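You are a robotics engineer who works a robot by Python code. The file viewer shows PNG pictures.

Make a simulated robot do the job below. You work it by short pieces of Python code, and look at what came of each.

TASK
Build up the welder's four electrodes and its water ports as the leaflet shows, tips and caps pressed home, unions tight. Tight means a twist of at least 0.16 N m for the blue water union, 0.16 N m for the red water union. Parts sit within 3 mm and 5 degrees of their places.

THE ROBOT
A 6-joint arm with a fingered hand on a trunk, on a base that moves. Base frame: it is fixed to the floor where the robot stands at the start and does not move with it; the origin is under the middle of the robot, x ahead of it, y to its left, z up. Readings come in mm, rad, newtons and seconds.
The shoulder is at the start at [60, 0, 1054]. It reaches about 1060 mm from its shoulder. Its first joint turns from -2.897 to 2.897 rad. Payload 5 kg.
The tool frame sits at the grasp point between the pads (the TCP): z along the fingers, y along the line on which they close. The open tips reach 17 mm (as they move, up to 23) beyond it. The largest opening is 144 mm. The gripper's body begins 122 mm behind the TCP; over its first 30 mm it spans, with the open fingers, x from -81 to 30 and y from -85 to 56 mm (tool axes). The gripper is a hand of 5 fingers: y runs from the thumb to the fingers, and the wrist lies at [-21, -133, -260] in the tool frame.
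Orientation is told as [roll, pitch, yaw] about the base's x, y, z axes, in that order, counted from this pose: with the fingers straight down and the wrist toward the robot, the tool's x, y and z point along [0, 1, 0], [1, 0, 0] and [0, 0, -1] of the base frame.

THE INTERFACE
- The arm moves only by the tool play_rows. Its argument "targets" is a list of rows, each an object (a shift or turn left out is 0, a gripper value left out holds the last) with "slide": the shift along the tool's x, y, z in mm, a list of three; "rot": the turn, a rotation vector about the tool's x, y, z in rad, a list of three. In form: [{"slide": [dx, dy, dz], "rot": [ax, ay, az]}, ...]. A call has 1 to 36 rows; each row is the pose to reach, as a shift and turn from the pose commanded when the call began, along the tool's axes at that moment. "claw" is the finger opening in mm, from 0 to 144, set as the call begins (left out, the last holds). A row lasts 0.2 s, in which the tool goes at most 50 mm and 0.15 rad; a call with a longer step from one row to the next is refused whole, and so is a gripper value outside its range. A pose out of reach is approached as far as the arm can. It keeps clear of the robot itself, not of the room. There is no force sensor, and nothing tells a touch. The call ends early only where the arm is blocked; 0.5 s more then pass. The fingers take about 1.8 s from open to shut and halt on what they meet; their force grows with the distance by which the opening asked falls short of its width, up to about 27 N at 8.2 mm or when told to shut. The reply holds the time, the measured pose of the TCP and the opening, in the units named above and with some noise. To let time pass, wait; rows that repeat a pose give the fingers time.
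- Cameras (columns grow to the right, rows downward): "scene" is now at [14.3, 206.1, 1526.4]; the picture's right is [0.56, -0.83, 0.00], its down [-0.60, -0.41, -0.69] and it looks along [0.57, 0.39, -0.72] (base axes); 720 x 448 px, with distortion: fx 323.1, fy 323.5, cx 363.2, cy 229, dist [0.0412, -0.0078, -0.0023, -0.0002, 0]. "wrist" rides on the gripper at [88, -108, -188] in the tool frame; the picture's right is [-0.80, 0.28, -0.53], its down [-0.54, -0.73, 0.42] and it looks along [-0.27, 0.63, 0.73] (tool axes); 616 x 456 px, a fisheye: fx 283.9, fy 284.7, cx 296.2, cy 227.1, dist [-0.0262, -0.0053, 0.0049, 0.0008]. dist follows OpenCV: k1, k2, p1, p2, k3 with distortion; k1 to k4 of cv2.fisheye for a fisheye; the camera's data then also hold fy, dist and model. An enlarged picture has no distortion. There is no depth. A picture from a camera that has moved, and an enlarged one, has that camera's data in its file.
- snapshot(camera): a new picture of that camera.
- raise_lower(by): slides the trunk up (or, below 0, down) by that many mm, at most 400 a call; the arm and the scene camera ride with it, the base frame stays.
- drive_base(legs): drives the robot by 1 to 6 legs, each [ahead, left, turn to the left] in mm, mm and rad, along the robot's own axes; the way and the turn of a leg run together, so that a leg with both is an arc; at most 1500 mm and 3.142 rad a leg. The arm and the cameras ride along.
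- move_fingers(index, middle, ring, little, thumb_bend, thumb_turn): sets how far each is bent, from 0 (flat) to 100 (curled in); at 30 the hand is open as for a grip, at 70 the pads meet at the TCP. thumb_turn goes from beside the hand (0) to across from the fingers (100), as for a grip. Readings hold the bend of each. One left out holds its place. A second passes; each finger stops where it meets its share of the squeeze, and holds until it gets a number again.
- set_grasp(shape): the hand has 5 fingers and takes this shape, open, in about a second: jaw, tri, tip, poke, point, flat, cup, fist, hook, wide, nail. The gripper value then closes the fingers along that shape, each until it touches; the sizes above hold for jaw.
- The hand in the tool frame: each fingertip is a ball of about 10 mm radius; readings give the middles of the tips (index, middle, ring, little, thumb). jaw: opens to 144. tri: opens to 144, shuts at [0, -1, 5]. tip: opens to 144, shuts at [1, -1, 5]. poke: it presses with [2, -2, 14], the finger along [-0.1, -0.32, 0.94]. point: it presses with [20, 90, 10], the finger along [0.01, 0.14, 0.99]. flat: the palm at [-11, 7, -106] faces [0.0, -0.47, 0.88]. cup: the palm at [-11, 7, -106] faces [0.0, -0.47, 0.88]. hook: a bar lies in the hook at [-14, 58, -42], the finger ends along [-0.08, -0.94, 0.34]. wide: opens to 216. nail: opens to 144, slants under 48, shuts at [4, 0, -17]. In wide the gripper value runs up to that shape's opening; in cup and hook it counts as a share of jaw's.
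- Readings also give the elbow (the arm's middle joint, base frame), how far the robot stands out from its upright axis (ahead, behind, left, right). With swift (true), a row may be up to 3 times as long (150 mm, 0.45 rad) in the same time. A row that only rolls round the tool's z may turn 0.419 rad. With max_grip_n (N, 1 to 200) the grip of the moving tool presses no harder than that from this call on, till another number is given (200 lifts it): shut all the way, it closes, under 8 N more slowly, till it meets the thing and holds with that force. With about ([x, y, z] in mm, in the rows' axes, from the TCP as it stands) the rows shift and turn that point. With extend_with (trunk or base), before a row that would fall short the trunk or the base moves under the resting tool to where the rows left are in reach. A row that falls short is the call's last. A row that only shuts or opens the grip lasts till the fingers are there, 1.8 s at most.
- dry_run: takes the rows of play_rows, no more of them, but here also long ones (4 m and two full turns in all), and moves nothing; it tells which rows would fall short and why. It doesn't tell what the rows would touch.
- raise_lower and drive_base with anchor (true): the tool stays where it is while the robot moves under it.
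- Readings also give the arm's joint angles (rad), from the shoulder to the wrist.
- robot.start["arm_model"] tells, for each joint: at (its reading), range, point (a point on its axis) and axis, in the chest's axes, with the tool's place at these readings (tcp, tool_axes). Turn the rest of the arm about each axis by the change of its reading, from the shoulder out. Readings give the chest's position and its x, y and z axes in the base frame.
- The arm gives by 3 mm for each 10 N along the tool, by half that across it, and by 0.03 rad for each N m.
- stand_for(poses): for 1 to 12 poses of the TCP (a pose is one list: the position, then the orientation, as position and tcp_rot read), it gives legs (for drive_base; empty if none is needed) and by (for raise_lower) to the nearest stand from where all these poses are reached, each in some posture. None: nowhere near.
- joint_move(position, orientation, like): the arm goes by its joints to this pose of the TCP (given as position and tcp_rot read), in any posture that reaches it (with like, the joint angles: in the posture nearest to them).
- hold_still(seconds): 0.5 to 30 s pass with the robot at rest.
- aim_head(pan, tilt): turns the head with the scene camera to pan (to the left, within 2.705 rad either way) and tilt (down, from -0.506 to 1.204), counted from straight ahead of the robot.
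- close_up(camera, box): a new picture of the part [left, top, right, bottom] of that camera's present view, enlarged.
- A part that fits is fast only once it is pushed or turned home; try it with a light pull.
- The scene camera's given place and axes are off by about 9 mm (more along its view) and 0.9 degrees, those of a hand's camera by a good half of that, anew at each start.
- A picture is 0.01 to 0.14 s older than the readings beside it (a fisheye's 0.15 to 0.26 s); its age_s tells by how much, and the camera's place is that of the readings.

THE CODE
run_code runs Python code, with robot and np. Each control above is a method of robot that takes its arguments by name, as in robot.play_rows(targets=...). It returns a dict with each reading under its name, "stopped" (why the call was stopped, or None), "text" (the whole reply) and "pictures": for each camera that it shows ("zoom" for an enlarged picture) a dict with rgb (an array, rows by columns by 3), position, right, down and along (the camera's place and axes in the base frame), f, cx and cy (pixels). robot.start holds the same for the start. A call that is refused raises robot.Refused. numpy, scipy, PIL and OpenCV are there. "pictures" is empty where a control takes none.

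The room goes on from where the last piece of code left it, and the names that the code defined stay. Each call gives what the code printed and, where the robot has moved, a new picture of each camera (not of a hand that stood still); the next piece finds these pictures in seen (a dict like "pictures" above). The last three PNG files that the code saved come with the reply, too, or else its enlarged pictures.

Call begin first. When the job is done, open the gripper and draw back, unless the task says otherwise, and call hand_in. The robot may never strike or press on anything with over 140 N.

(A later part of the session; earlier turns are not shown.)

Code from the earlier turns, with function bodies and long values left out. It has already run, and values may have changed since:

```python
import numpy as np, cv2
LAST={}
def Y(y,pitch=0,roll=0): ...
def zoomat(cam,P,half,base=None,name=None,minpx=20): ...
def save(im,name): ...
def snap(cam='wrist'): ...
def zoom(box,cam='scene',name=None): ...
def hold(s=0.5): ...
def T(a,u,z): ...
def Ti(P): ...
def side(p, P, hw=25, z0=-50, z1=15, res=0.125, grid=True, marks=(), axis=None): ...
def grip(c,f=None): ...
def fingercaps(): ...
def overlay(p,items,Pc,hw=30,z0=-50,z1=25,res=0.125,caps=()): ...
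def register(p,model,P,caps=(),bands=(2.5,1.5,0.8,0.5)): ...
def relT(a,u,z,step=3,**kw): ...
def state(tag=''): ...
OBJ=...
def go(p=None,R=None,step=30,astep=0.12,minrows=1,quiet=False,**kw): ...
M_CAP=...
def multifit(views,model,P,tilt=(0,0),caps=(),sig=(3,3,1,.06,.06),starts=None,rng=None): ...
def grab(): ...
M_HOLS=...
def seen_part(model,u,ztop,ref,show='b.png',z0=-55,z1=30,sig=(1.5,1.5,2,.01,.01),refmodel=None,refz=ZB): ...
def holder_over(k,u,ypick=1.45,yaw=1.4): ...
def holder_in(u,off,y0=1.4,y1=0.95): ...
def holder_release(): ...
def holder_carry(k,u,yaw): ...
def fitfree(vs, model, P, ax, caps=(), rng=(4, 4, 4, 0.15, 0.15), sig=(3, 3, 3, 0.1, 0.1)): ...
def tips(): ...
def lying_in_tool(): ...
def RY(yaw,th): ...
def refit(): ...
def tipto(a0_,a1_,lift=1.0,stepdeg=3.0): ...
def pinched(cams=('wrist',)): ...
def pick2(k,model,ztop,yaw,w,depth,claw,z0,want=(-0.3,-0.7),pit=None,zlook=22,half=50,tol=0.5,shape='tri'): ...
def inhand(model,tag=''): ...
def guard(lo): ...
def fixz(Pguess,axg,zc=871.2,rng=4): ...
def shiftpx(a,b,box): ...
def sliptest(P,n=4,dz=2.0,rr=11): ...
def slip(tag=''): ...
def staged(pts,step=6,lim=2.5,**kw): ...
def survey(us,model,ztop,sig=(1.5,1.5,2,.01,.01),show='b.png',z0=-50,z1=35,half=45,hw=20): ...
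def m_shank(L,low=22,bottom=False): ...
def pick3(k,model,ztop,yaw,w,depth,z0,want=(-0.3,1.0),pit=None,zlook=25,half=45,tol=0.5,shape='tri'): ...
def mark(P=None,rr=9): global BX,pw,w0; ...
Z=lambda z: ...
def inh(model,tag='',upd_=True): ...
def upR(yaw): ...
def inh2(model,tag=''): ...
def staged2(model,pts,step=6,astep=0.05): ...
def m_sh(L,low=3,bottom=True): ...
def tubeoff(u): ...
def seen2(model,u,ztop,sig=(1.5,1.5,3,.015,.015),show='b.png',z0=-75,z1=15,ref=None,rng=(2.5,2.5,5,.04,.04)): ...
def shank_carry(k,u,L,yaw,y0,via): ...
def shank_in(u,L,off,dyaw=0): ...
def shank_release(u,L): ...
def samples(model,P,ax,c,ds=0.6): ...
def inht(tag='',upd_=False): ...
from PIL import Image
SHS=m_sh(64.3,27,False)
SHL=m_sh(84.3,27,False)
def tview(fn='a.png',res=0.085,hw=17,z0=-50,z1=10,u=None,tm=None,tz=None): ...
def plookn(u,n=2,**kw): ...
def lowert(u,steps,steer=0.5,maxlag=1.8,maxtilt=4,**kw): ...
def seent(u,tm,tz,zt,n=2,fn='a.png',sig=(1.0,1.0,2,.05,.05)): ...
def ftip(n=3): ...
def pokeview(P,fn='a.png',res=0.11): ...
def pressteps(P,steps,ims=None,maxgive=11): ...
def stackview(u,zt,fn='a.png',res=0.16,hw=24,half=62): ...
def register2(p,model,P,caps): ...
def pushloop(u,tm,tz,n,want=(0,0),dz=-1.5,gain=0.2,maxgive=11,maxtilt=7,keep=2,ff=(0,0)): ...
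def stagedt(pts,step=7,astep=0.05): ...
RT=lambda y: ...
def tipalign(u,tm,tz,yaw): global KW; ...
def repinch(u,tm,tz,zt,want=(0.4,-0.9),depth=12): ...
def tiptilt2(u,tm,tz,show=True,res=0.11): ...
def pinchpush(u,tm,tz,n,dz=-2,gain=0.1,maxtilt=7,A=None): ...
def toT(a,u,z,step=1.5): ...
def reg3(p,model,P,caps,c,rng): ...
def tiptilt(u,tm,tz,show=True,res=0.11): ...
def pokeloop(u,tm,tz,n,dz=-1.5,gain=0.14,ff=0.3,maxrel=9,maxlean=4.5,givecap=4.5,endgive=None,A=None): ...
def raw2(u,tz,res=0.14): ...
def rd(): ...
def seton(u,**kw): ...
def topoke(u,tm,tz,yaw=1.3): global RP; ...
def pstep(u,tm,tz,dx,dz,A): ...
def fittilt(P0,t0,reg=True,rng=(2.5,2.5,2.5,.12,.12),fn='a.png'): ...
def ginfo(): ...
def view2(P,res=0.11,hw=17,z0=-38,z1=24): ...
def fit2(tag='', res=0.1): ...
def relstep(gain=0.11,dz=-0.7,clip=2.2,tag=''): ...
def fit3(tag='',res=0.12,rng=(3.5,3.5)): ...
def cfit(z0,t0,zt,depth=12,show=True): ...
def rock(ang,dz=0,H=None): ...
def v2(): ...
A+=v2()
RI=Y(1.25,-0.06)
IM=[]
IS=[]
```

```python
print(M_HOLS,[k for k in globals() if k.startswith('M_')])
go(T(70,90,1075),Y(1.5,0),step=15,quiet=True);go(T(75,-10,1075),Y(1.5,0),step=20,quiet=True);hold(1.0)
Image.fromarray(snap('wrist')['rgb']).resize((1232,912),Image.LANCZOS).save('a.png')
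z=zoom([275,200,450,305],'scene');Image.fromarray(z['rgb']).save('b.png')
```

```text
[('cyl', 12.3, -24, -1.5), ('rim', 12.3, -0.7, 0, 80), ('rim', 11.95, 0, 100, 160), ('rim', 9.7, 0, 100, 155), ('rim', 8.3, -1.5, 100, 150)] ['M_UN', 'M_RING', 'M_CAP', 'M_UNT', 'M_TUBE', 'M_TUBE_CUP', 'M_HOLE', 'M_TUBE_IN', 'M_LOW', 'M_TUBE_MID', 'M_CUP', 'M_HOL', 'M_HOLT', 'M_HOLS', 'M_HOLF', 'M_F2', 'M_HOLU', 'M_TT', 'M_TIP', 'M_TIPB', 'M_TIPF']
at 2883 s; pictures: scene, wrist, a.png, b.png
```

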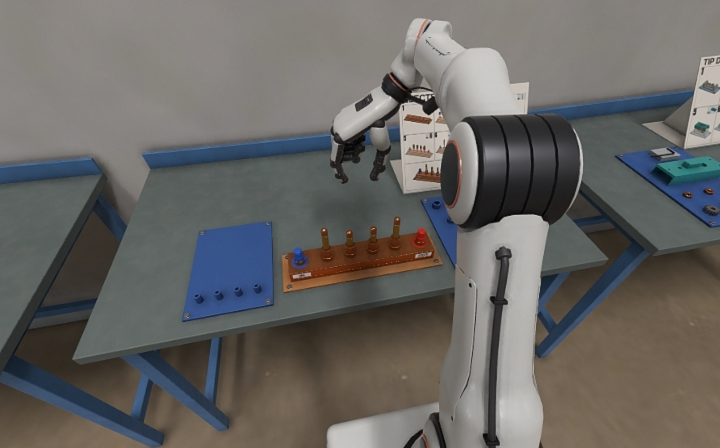

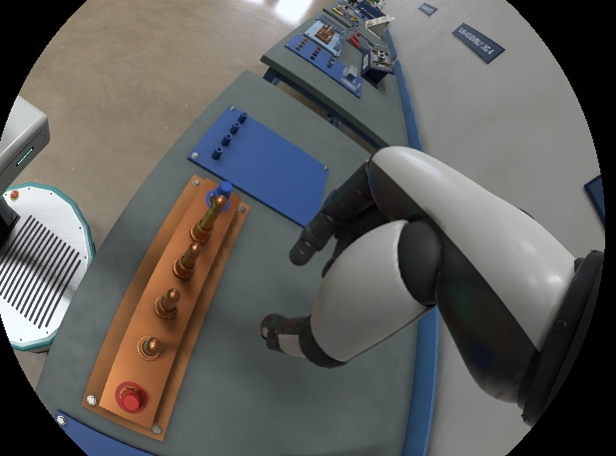

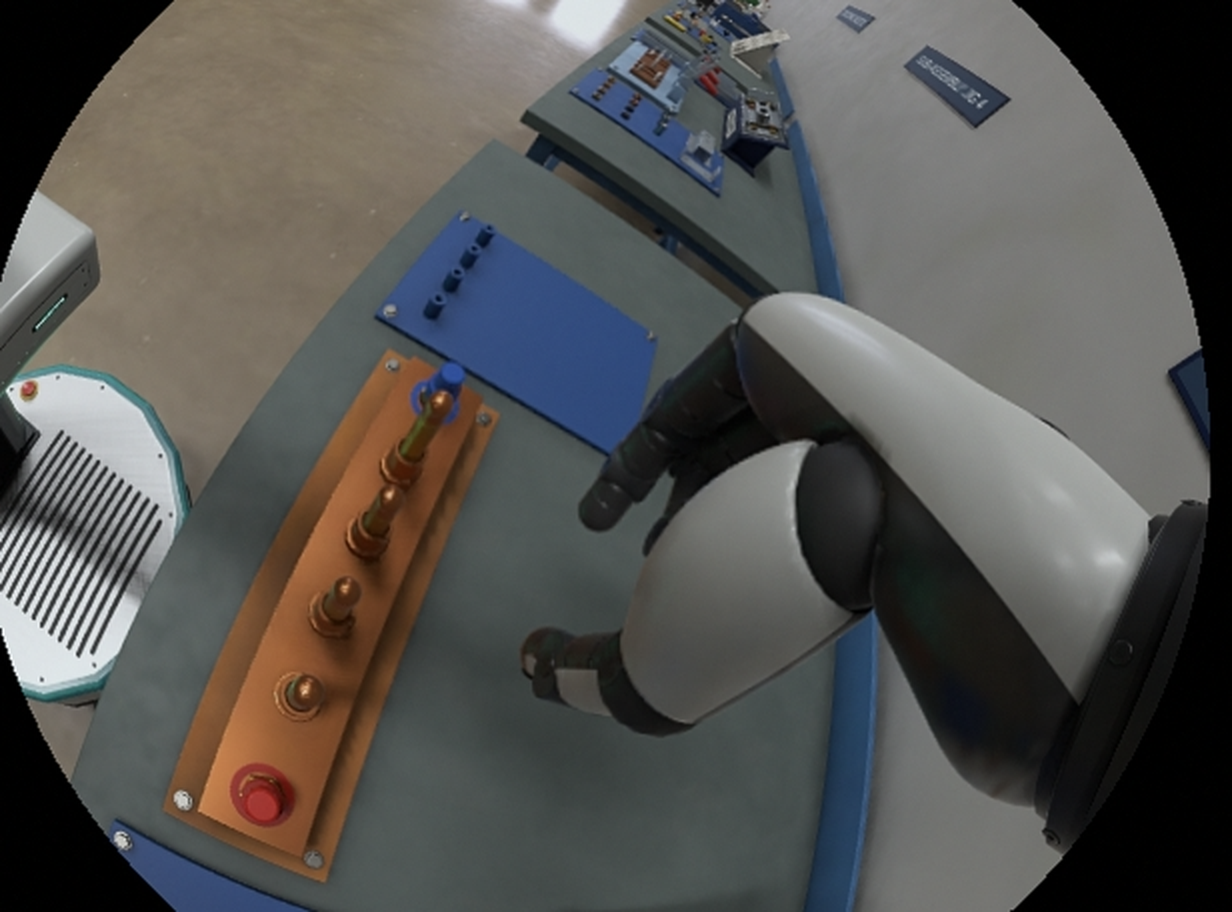

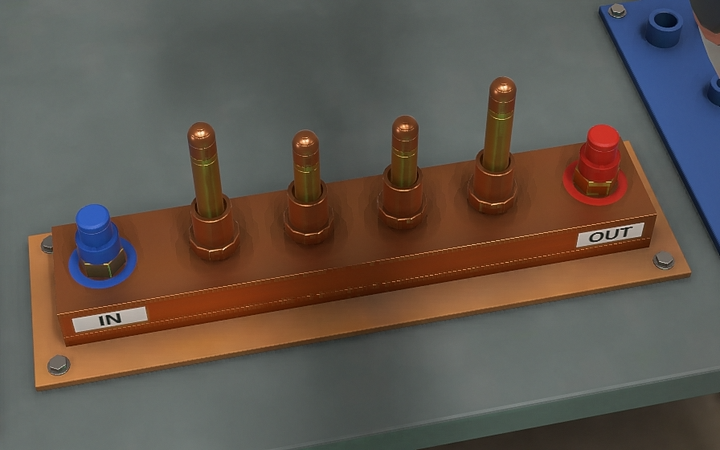

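```python
print(M_CAP);caps=fingercaps();OUT={};ims=[]
def fitp(model,P,half,mid,sig=(1.5,1.5,1.5,.02,.02),hc=()):
    vs=[zoomat(c_,mid,half) for c_ in ('wrist','scene')]
    Q,t,info=multifit(vs,model,P,(0,0),caps=caps+list(hc),sig=sig);return Q,t,info,vs
for u_ in (160,-160):
    Q,t,info,vs=fitp(M_CAP,T(0,u_,934),36,T(0,u_,920));print('cap',u_,Ti(Q)-[0,u_,0],np.degrees(t),info)
for u_,tz_ in ((90,984.3),(30,964.3),(-30,964.3),(-90,984.3)):
    L=tz_-900
    full=[('cyl',7.9,-(L-27),-15),('cyl',7.85,-8,3.6),('rim',7.8,-9.2,0,75),('rim',7.9,-13.3,0,70),('rim',7.85,0.1,0,75),('sph',7.85,3.9)]
    Q,t,info,vs=fitp(full,T(0,u_,tz_),56,T(0,u_,(tz_+925)/2));print('shank',u_,Ti(Q)-[0,u_,0],np.degrees(t),info)
    Qh,th,infoh=multifit(vs,M_HOLS,T(0,u_,926),(0,0),caps=caps+[(T(0,u_,926),T(0,u_,tz_+4),8.3)],sig=(1.5,1.5,1.5,.015,.015));print('  holder',Ti(Qh)-[0,u_,0],np.degrees(th),infoh)
    ims.append(overlay(vs[1],[(full,Q,t,(0,255,0)),(M_HOLS,Qh,th,(255,255,0))],T(0,u_,984),hw=20,z0=-105,z1=20,res=0.17,caps=caps))
save(np.hstack(ims),'a.png')
```

```text
[('cyl', 10, -17.5, -2.2), ('rim', 10, -18, 0, 80), ('rim', 8.2, 0, 0, 110), ('rim', 9.95, -2.0, 0, 70), ('rim', 10, -6.2, 0, 70), ('rim', 9.5, -0.9, 110, 180)]
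cap 160 [ -0.08  -0.38 935.06] [-0.35  0.27] [(123, 156), (102, 156), np.float64(0.53)]
cap -160 [ -0.03   0.59 934.7 ] [ 1.25 -0.02] [(81, 156), (91, 156), np.float64(0.51)]
shank 90 [ -0.36  -0.44 984.95] [-0.01  0.03] [(243, 257), (218, 257), np.float64(0.65)]
  holder [ -0.3   -0.52 926.11] [ 0.35 -0.51] [(93, 148), (100, 148), np.float64(0.55)]
shank 30 [ -0.07  -0.34 964.52] [-0.01 -0.07] [(165, 191), (161, 191), np.float64(0.58)]
  holder [  0.41  -0.04 925.52] [ 0.07 -0.39] [(72, 148), (101, 148), np.float64(0.5)]
shank -30 [ -0.38  -0.72 964.45] [ 0.21 -0.21] [(135, 191), (149, 191), np.float64(0.58)]
  holder [  0.04  -0.24 925.64] [0.34 0.71] [(81, 148), (102, 148), np.float64(0.58)]
shank -90 [ -0.45   0.41 984.84] [-0.04 -0.03] [(173, 257), (230, 257), np.float64(0.6)]
  holder [ -0.14   0.45 926.18] [0.89 0.03] [(73, 148), (93, 148), np.float64(0.58)]
at 2883 s; pictures: a.png
```

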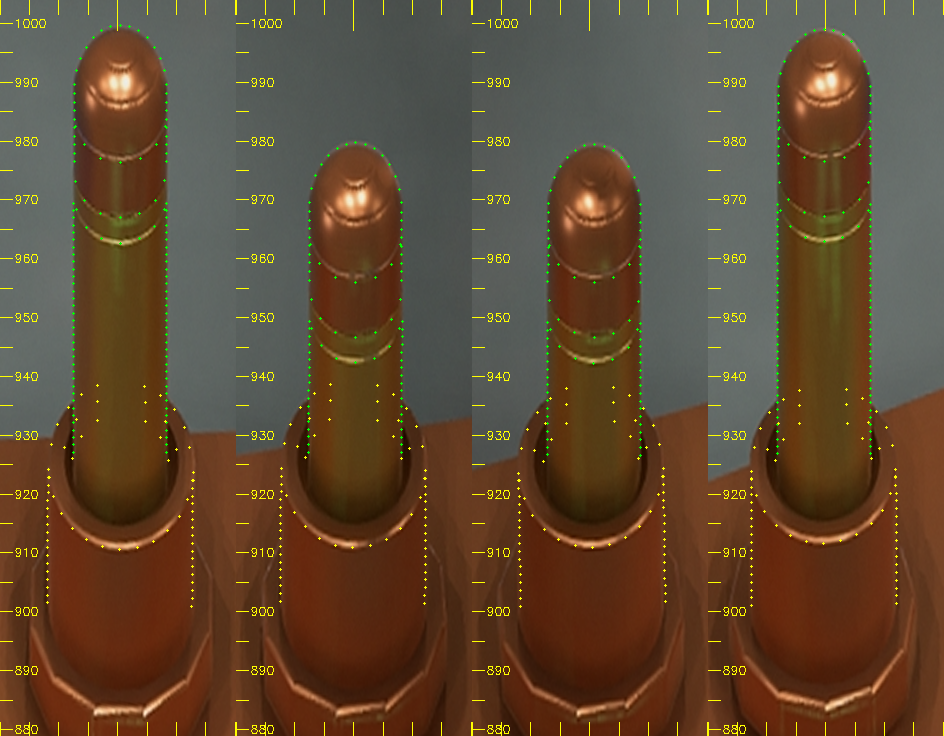

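```python
go(T(20,-60,1150),Y(0.9,0),step=25,quiet=True,claw=100,max_grip_n=200);hold()
go(T(-170,-330,1180),Y(0.2,0),step=25,quiet=True);hold(1.0);state()
z=zoom([390,75,540,198],'scene');Image.fromarray(z['rgb']).resize((z['rgb'].shape[1]*2,z['rgb'].shape[0]*2),Image.LANCZOS).save('a.png')
z=zoom([165,150,545,335],'scene');Image.fromarray(z['rgb']).resize((z['rgb'].shape[1]*2,z['rgb'].shape[0]*2),Image.LANCZOS).save('b.png')
```

```text
cmd [-170. -330. 1180.] tool [-170.5  -330.29 1178.61] rot err [ 3.8  -2.89 -2.51] w 100.7 [[0.0, 60.2, 6.7], [-12.2, -4.6, -66.9], [0.1, -61.5, 3.9]]
at 2890 s; pictures: scene, wrist, a.png, b.png
```

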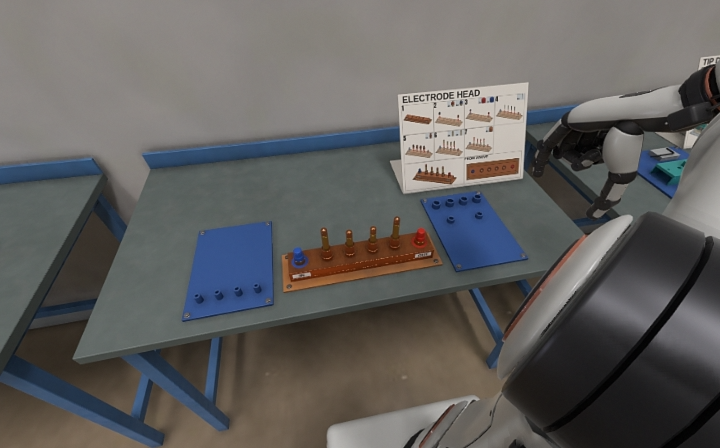

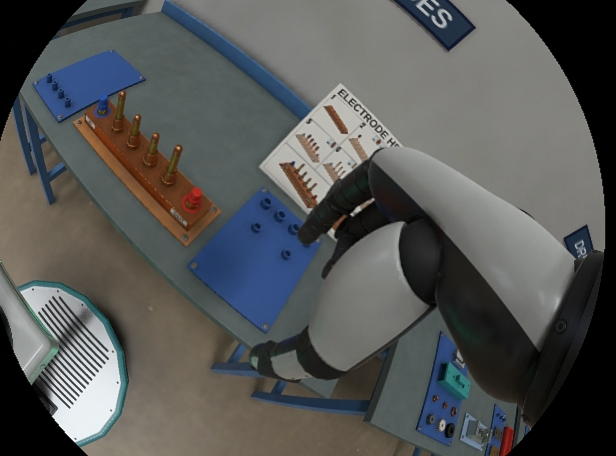

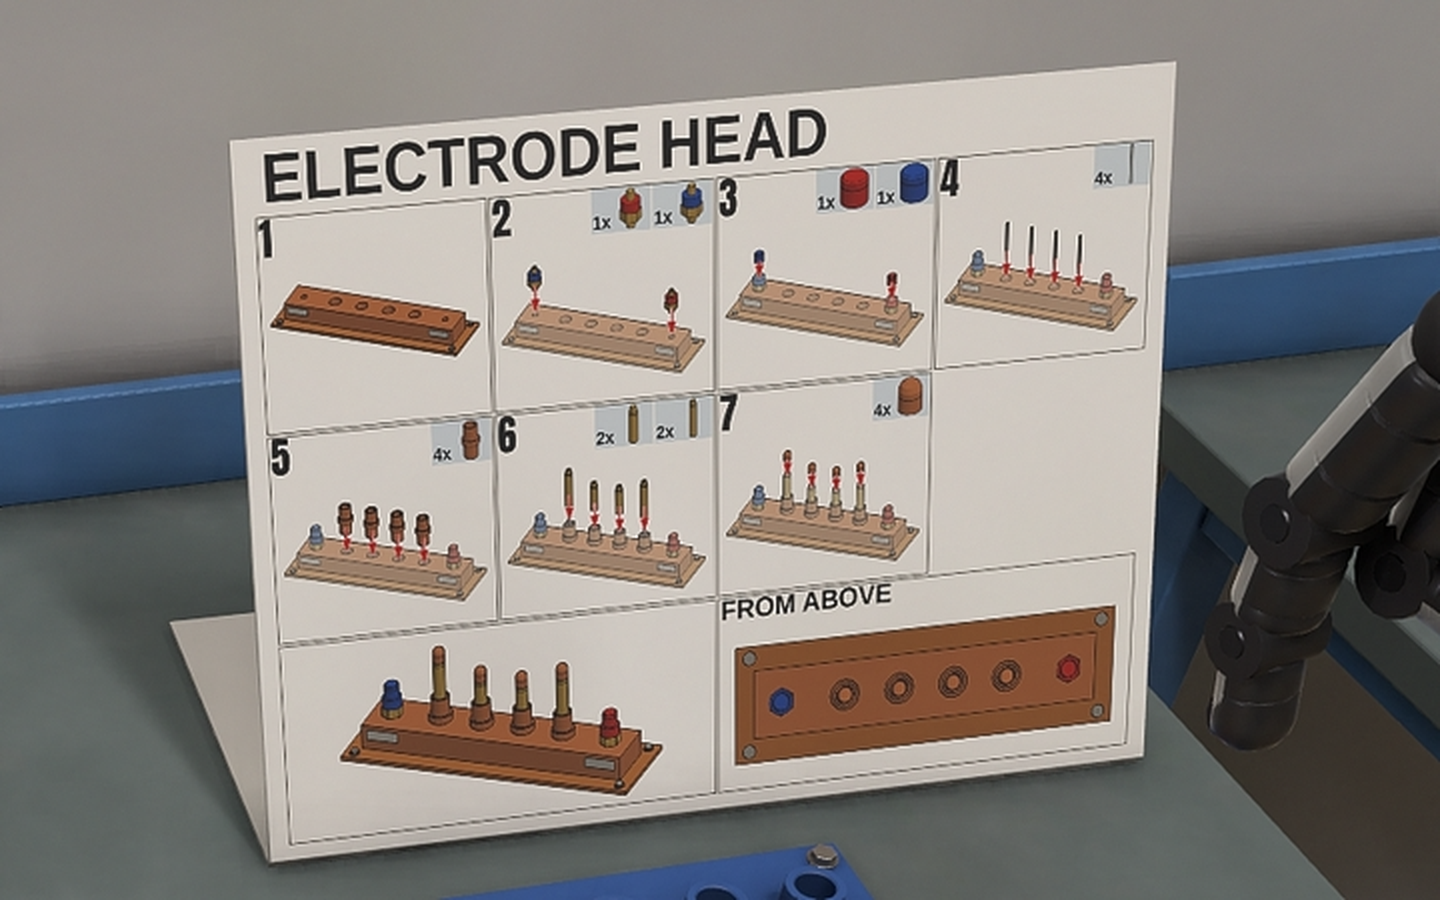

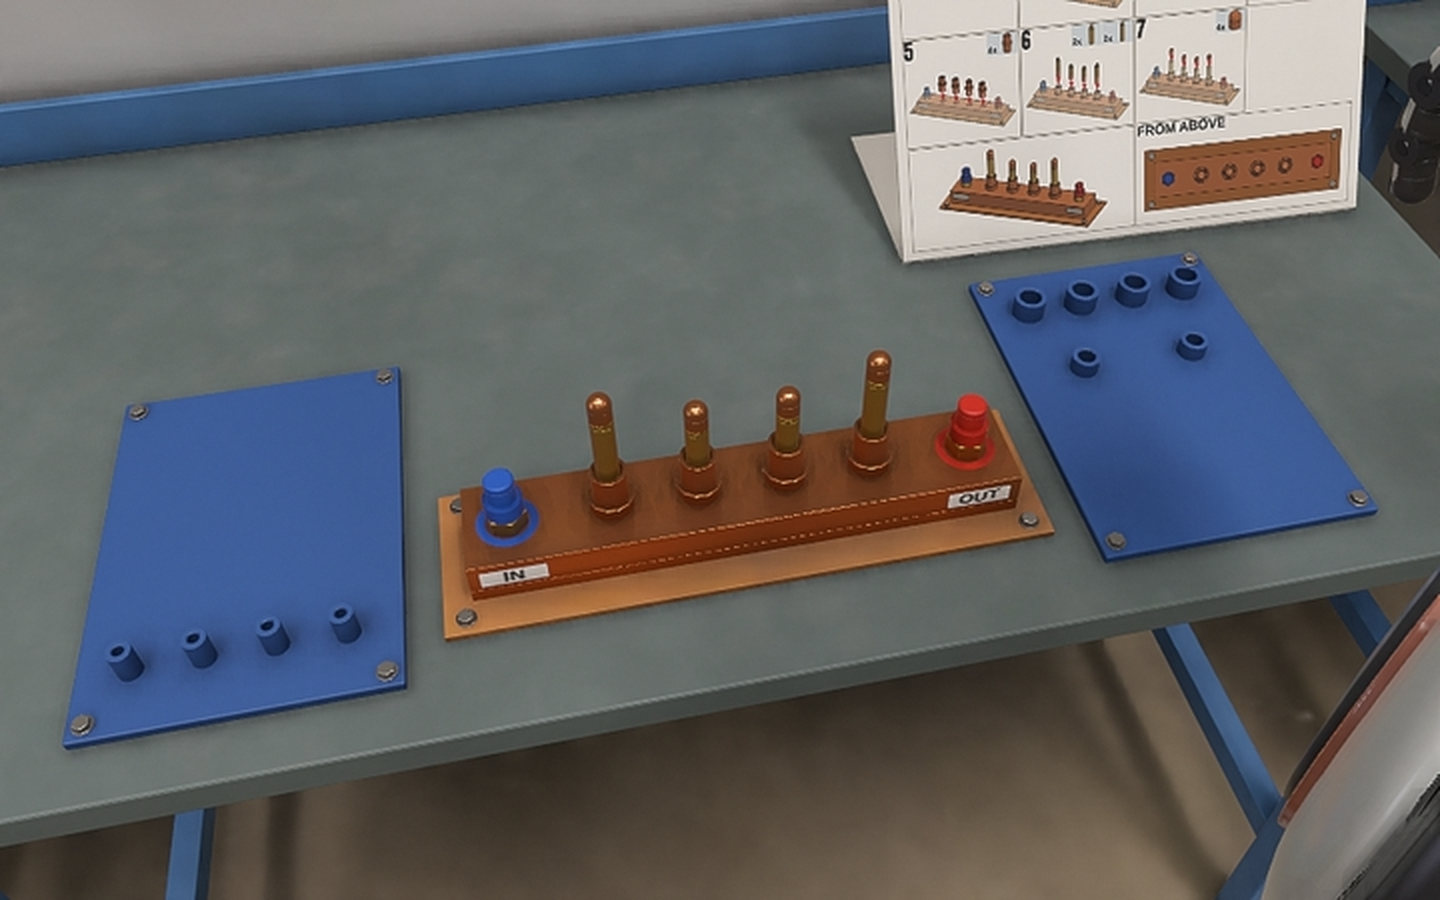

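Request:
hand_in()

```text
Handed in.
```

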